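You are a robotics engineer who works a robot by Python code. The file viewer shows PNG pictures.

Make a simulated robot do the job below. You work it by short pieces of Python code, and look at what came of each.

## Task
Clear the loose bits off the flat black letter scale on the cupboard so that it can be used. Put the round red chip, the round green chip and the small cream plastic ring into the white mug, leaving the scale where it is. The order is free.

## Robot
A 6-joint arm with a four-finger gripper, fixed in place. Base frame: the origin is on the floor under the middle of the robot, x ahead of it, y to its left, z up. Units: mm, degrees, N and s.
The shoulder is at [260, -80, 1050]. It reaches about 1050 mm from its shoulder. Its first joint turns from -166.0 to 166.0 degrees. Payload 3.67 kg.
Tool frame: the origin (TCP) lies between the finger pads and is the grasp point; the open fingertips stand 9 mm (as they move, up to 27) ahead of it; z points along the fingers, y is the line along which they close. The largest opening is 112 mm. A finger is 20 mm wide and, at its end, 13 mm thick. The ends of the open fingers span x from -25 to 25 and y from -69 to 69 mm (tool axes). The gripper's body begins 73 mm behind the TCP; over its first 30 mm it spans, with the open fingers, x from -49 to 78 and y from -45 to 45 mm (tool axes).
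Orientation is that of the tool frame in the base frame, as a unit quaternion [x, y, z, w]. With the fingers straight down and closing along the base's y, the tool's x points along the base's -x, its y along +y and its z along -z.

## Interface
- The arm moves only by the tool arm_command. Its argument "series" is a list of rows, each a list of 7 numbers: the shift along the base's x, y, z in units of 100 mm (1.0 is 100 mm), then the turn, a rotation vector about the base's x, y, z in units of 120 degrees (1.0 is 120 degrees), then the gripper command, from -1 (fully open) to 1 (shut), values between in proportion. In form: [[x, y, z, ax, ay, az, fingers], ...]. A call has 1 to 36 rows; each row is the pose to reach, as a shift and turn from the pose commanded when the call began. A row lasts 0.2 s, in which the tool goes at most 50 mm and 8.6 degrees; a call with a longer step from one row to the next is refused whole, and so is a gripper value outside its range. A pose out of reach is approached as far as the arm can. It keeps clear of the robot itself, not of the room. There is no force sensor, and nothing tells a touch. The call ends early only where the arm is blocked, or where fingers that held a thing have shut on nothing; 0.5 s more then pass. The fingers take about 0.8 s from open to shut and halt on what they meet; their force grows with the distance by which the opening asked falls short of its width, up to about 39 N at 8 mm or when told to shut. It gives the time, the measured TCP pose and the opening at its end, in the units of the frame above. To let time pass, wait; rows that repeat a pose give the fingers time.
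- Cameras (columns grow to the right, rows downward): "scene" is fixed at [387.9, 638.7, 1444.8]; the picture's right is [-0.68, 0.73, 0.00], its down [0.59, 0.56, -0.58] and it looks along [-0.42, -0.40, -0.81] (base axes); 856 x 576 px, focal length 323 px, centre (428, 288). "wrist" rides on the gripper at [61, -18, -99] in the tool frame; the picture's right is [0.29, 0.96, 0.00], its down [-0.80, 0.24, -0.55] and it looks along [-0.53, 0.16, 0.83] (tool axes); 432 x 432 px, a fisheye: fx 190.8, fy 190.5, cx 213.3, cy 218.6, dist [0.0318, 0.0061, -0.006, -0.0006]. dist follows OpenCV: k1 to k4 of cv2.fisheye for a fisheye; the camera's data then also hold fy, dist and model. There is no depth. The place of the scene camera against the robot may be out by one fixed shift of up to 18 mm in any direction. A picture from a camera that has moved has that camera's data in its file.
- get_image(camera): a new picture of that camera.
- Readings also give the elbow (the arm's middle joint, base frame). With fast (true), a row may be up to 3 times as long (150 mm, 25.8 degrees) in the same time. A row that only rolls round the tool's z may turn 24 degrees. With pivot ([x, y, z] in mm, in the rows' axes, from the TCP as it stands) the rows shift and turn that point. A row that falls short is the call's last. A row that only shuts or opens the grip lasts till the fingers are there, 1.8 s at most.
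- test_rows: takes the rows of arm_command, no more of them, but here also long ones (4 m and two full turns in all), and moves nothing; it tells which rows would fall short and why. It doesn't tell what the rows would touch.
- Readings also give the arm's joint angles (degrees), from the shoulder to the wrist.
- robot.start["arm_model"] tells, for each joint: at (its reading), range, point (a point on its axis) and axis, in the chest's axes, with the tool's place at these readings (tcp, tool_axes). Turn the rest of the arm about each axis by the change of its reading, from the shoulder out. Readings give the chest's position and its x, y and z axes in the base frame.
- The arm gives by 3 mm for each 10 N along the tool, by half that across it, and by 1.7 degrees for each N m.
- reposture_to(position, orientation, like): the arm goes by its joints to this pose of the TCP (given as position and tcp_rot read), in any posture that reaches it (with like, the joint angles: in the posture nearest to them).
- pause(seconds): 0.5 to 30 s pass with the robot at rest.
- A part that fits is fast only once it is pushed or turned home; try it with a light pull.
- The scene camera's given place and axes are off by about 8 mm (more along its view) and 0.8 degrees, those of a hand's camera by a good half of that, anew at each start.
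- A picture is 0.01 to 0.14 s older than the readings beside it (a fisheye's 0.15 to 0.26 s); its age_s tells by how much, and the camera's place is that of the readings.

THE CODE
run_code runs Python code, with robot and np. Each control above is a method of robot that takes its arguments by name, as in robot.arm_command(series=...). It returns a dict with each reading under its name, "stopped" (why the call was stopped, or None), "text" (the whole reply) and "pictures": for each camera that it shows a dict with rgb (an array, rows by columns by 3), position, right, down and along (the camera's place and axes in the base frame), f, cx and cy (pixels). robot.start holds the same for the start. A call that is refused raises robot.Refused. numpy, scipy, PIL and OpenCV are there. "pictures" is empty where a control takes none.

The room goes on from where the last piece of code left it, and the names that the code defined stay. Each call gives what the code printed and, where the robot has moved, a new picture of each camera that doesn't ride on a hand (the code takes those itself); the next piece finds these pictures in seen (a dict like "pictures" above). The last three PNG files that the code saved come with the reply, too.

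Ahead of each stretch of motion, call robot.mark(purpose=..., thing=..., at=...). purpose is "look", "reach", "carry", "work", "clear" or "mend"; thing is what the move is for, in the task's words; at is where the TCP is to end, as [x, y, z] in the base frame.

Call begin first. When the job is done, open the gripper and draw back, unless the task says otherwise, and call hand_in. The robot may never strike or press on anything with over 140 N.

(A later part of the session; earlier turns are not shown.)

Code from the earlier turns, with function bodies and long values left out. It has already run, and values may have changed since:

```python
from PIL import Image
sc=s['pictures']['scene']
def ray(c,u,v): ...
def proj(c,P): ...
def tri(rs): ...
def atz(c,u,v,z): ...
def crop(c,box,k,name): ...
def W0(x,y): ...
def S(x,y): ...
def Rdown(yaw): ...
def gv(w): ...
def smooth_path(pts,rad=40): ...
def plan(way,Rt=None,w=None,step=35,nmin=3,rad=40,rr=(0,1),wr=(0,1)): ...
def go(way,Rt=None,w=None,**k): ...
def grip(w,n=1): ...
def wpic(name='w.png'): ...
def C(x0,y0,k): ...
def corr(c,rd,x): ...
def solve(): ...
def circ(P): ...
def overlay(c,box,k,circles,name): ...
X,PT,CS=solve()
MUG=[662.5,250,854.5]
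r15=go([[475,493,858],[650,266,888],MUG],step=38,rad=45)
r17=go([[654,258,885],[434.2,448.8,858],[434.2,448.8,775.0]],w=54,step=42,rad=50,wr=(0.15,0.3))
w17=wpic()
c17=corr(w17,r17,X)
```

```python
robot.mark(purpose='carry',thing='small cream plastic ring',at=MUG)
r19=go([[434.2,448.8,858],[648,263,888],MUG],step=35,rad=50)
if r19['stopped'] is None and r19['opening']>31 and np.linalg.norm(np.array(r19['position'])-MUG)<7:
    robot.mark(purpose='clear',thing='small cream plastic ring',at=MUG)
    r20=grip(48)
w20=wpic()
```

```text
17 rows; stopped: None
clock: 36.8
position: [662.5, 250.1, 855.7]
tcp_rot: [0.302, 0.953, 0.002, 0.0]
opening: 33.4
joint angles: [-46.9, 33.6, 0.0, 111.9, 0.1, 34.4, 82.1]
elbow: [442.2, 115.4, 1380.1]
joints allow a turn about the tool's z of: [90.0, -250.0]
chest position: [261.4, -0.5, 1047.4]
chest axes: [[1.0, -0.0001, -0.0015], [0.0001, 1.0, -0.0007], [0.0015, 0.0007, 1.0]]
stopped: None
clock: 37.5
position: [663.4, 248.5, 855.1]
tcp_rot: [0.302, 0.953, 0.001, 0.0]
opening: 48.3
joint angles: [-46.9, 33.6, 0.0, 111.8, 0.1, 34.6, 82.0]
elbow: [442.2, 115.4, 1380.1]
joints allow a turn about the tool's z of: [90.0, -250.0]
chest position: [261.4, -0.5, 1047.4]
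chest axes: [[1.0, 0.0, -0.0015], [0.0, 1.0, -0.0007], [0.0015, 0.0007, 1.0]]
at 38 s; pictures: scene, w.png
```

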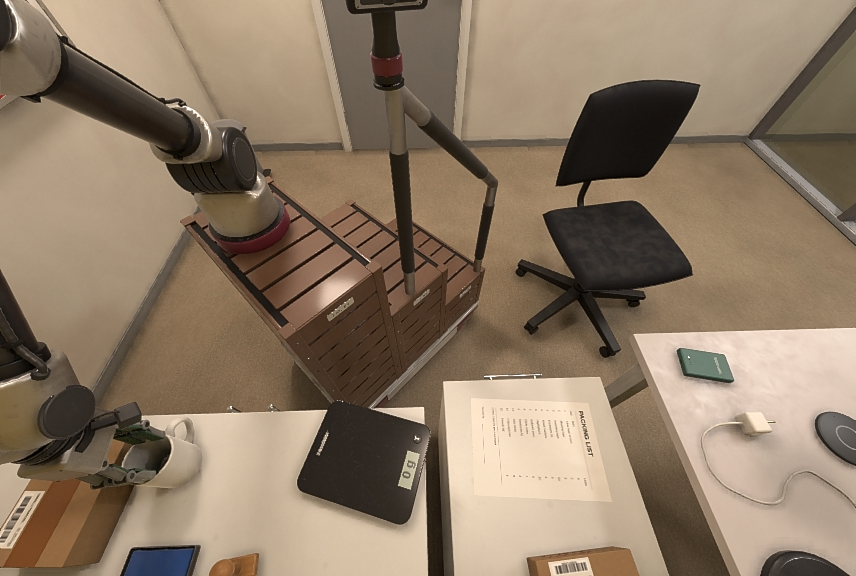

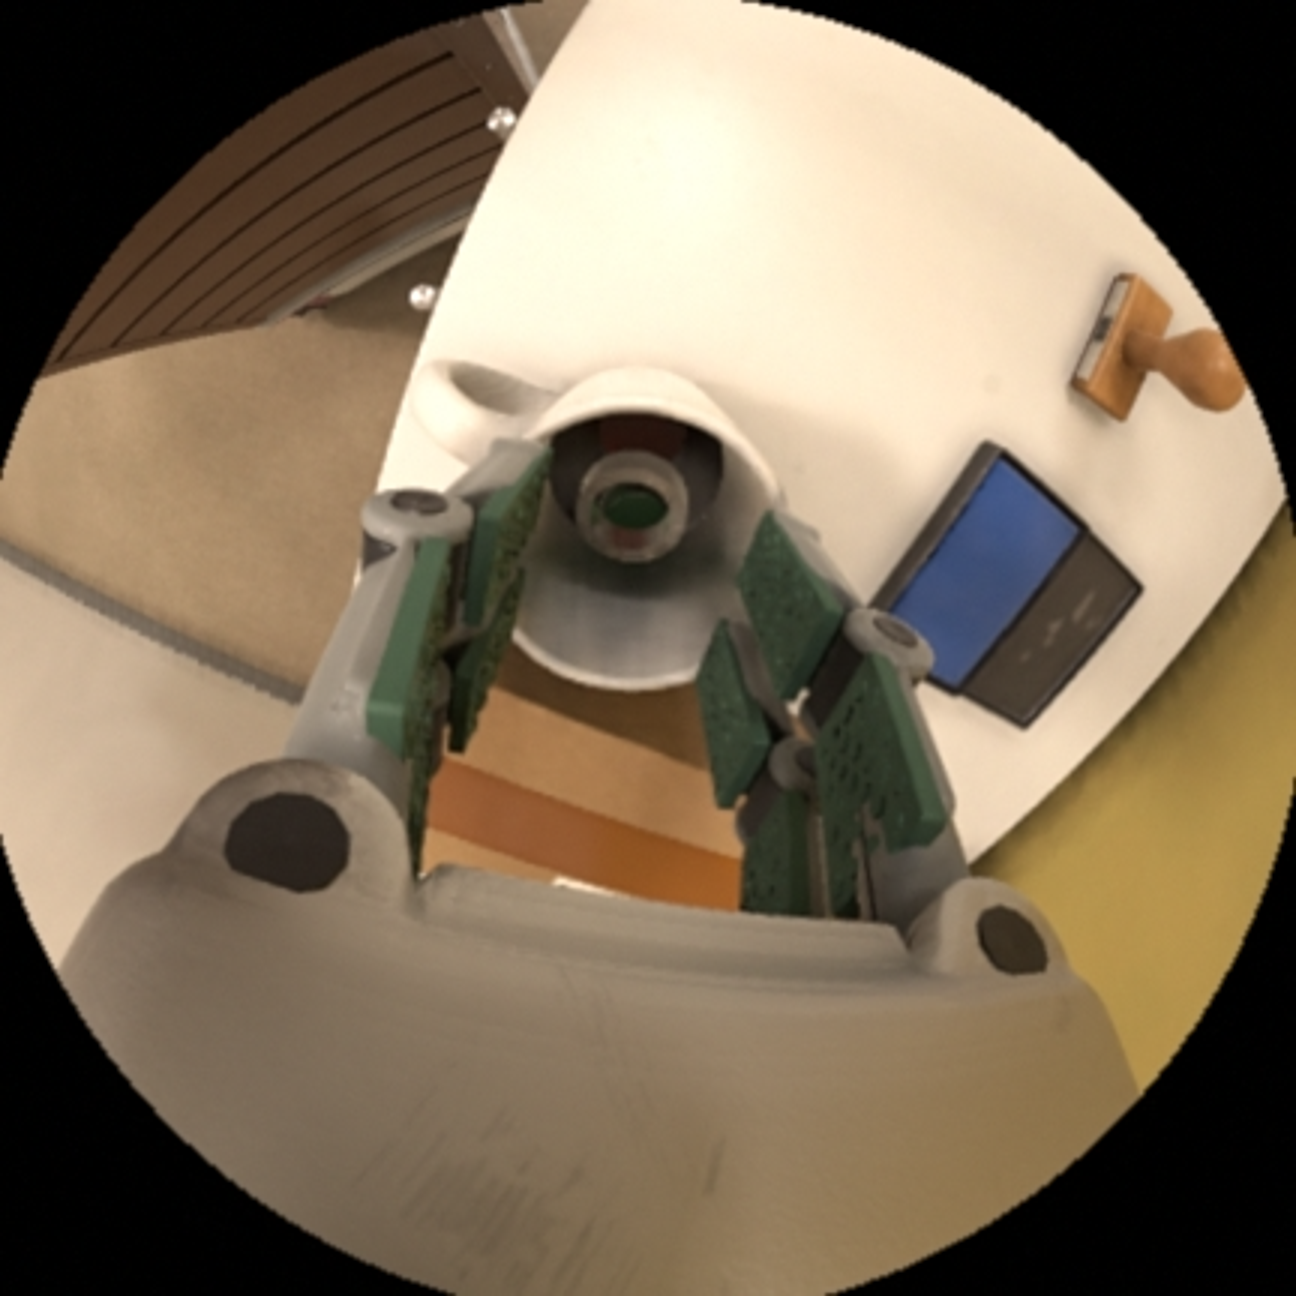

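```python
END=[662.5,250,1000]
robot.mark(purpose='clear',thing='white mug',at=END)
r21=go([END],w=112,step=42,wr=(0.1,0.6))
w21=wpic()
crop(w21,(170,110,270,210),9,'a.png')
s2=robot.get_image(camera='scene')['pictures']['scene']
Image.fromarray(np.vstack([sc['rgb'][380:576,0:460],s2['rgb'][380:576,0:460]])).resize((1380,1176),Image.BICUBIC).save('b.png')
```

```text
6 rows; stopped: None
clock: 39.2
position: [663.0, 250.1, 1000.5]
tcp_rot: [0.302, 0.953, 0.002, 0.0]
opening: 111.5
joint angles: [-46.9, 21.0, 0.0, 105.6, 0.1, 53.2, 82.0]
elbow: [387.7, 59.8, 1431.6]
joints allow a turn about the tool's z of: [90.0, -250.0]
chest position: [261.3, -0.6, 1047.5]
chest axes: [[1.0, 0.0, -0.0014], [0.0, 1.0, -0.0006], [0.0014, 0.0006, 1.0]]
at 39 s; pictures: scene, w.png, a.png, b.png
```

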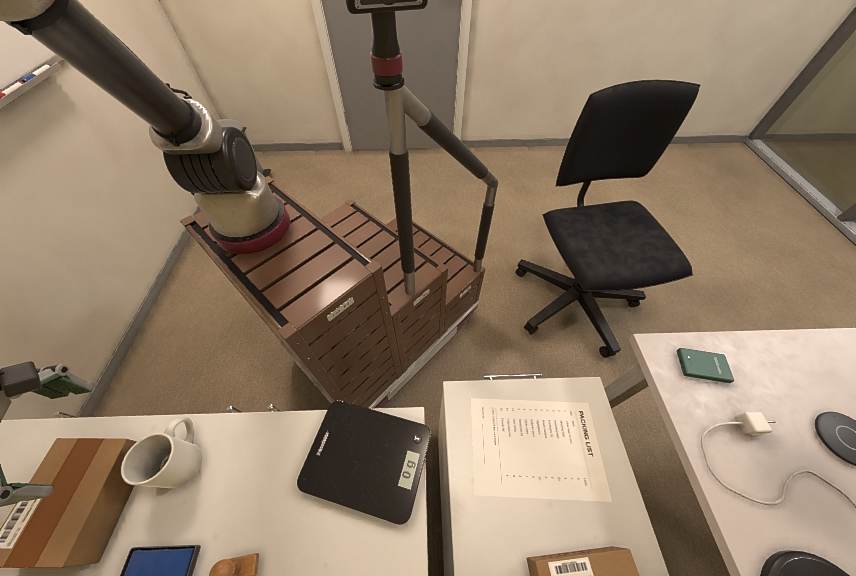

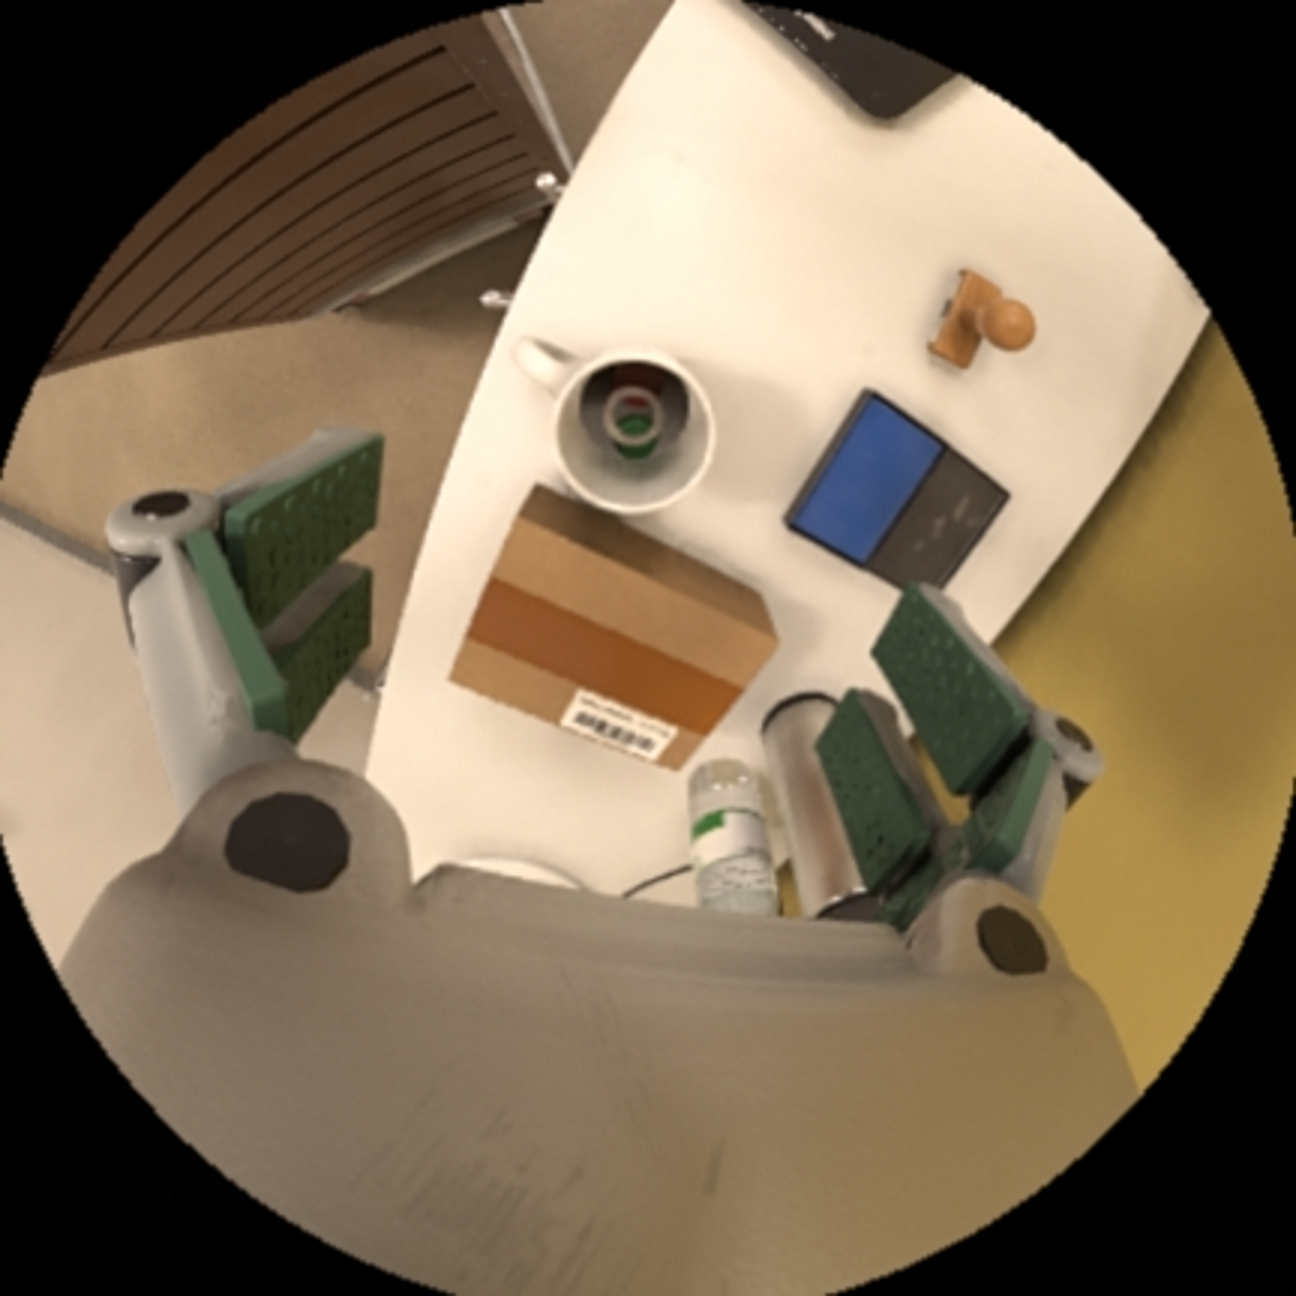

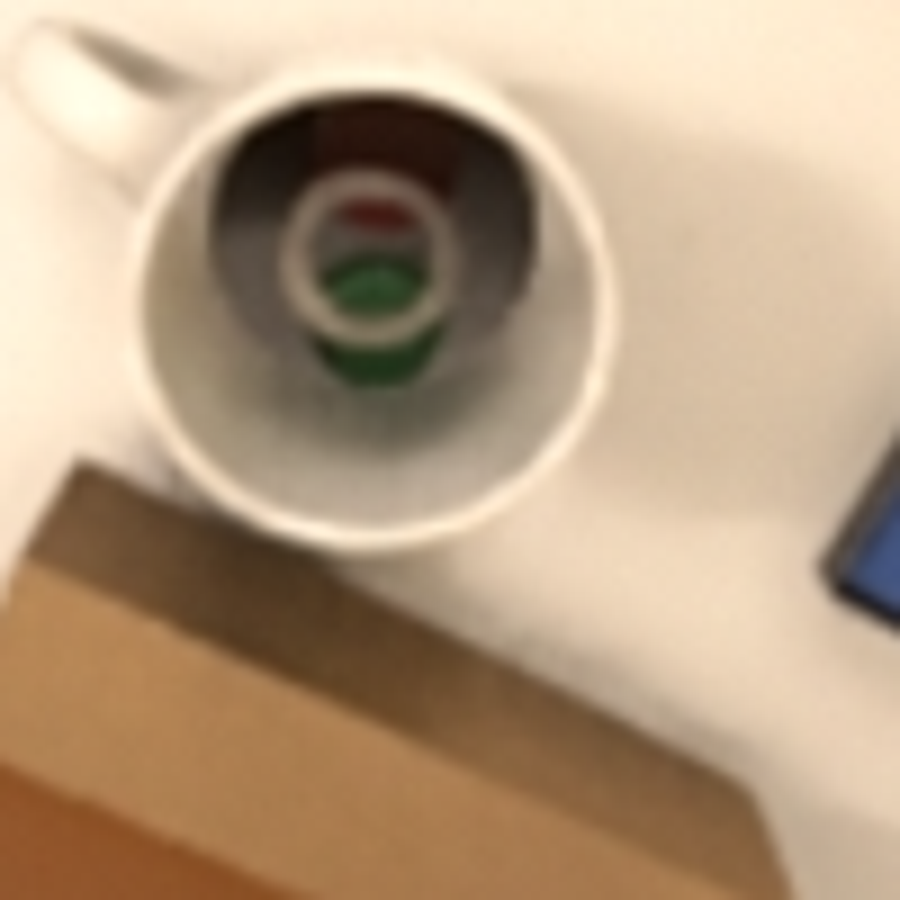

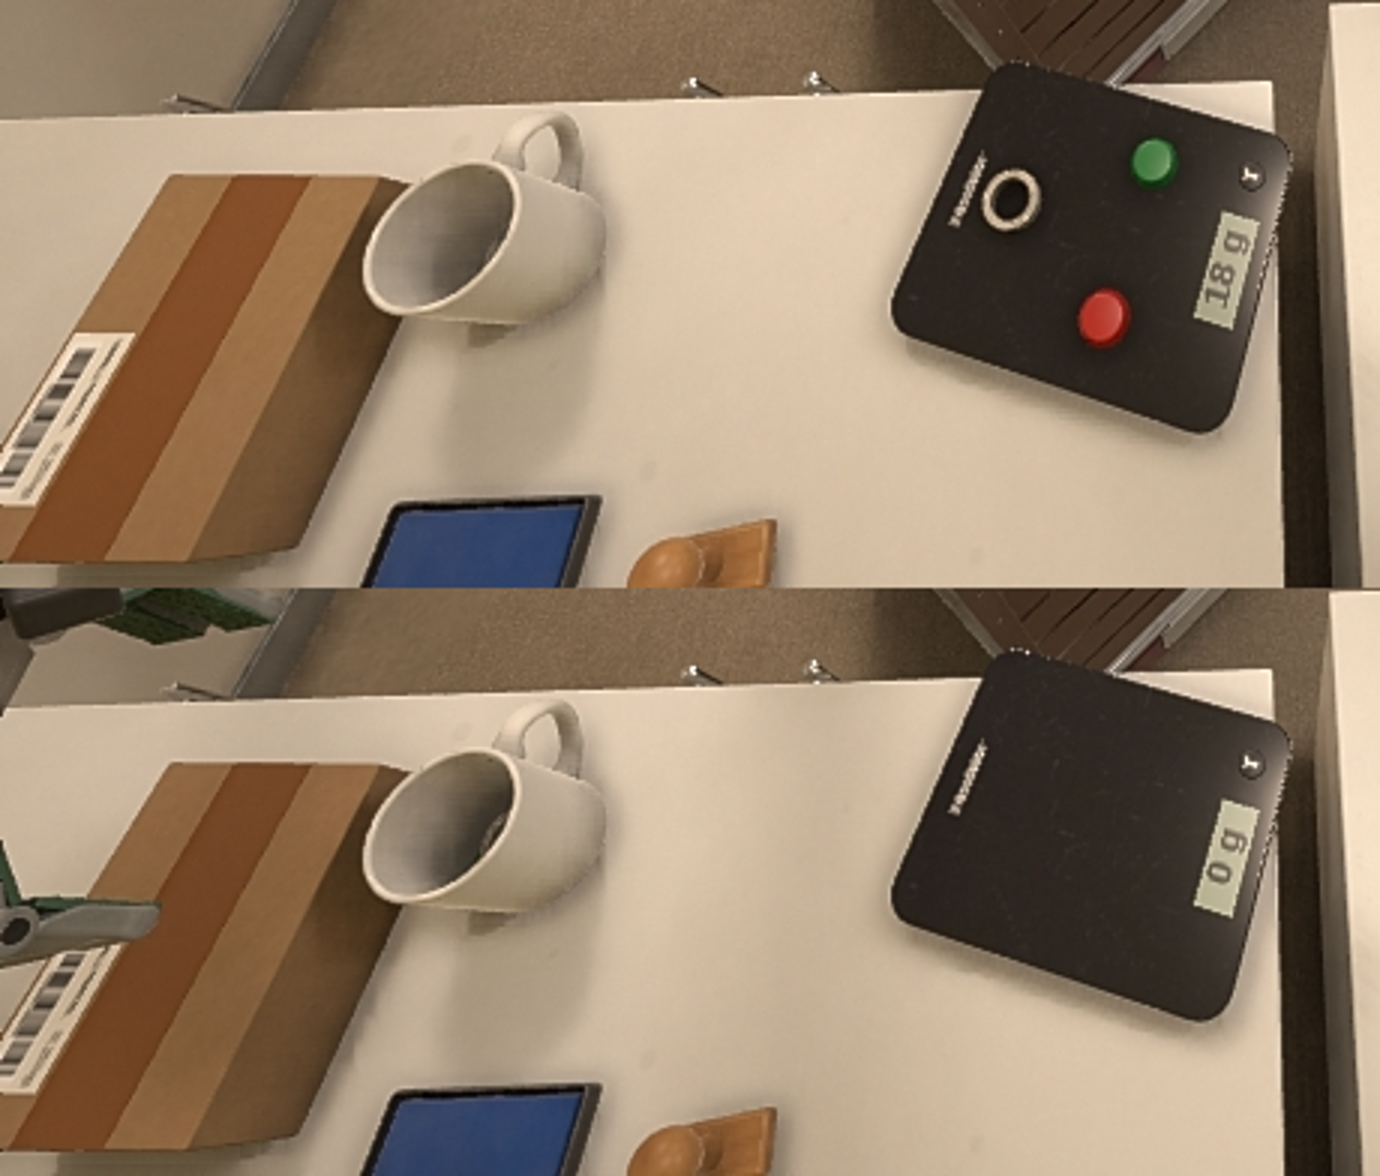

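Request:
hand_in()

```text
Handed in.
```

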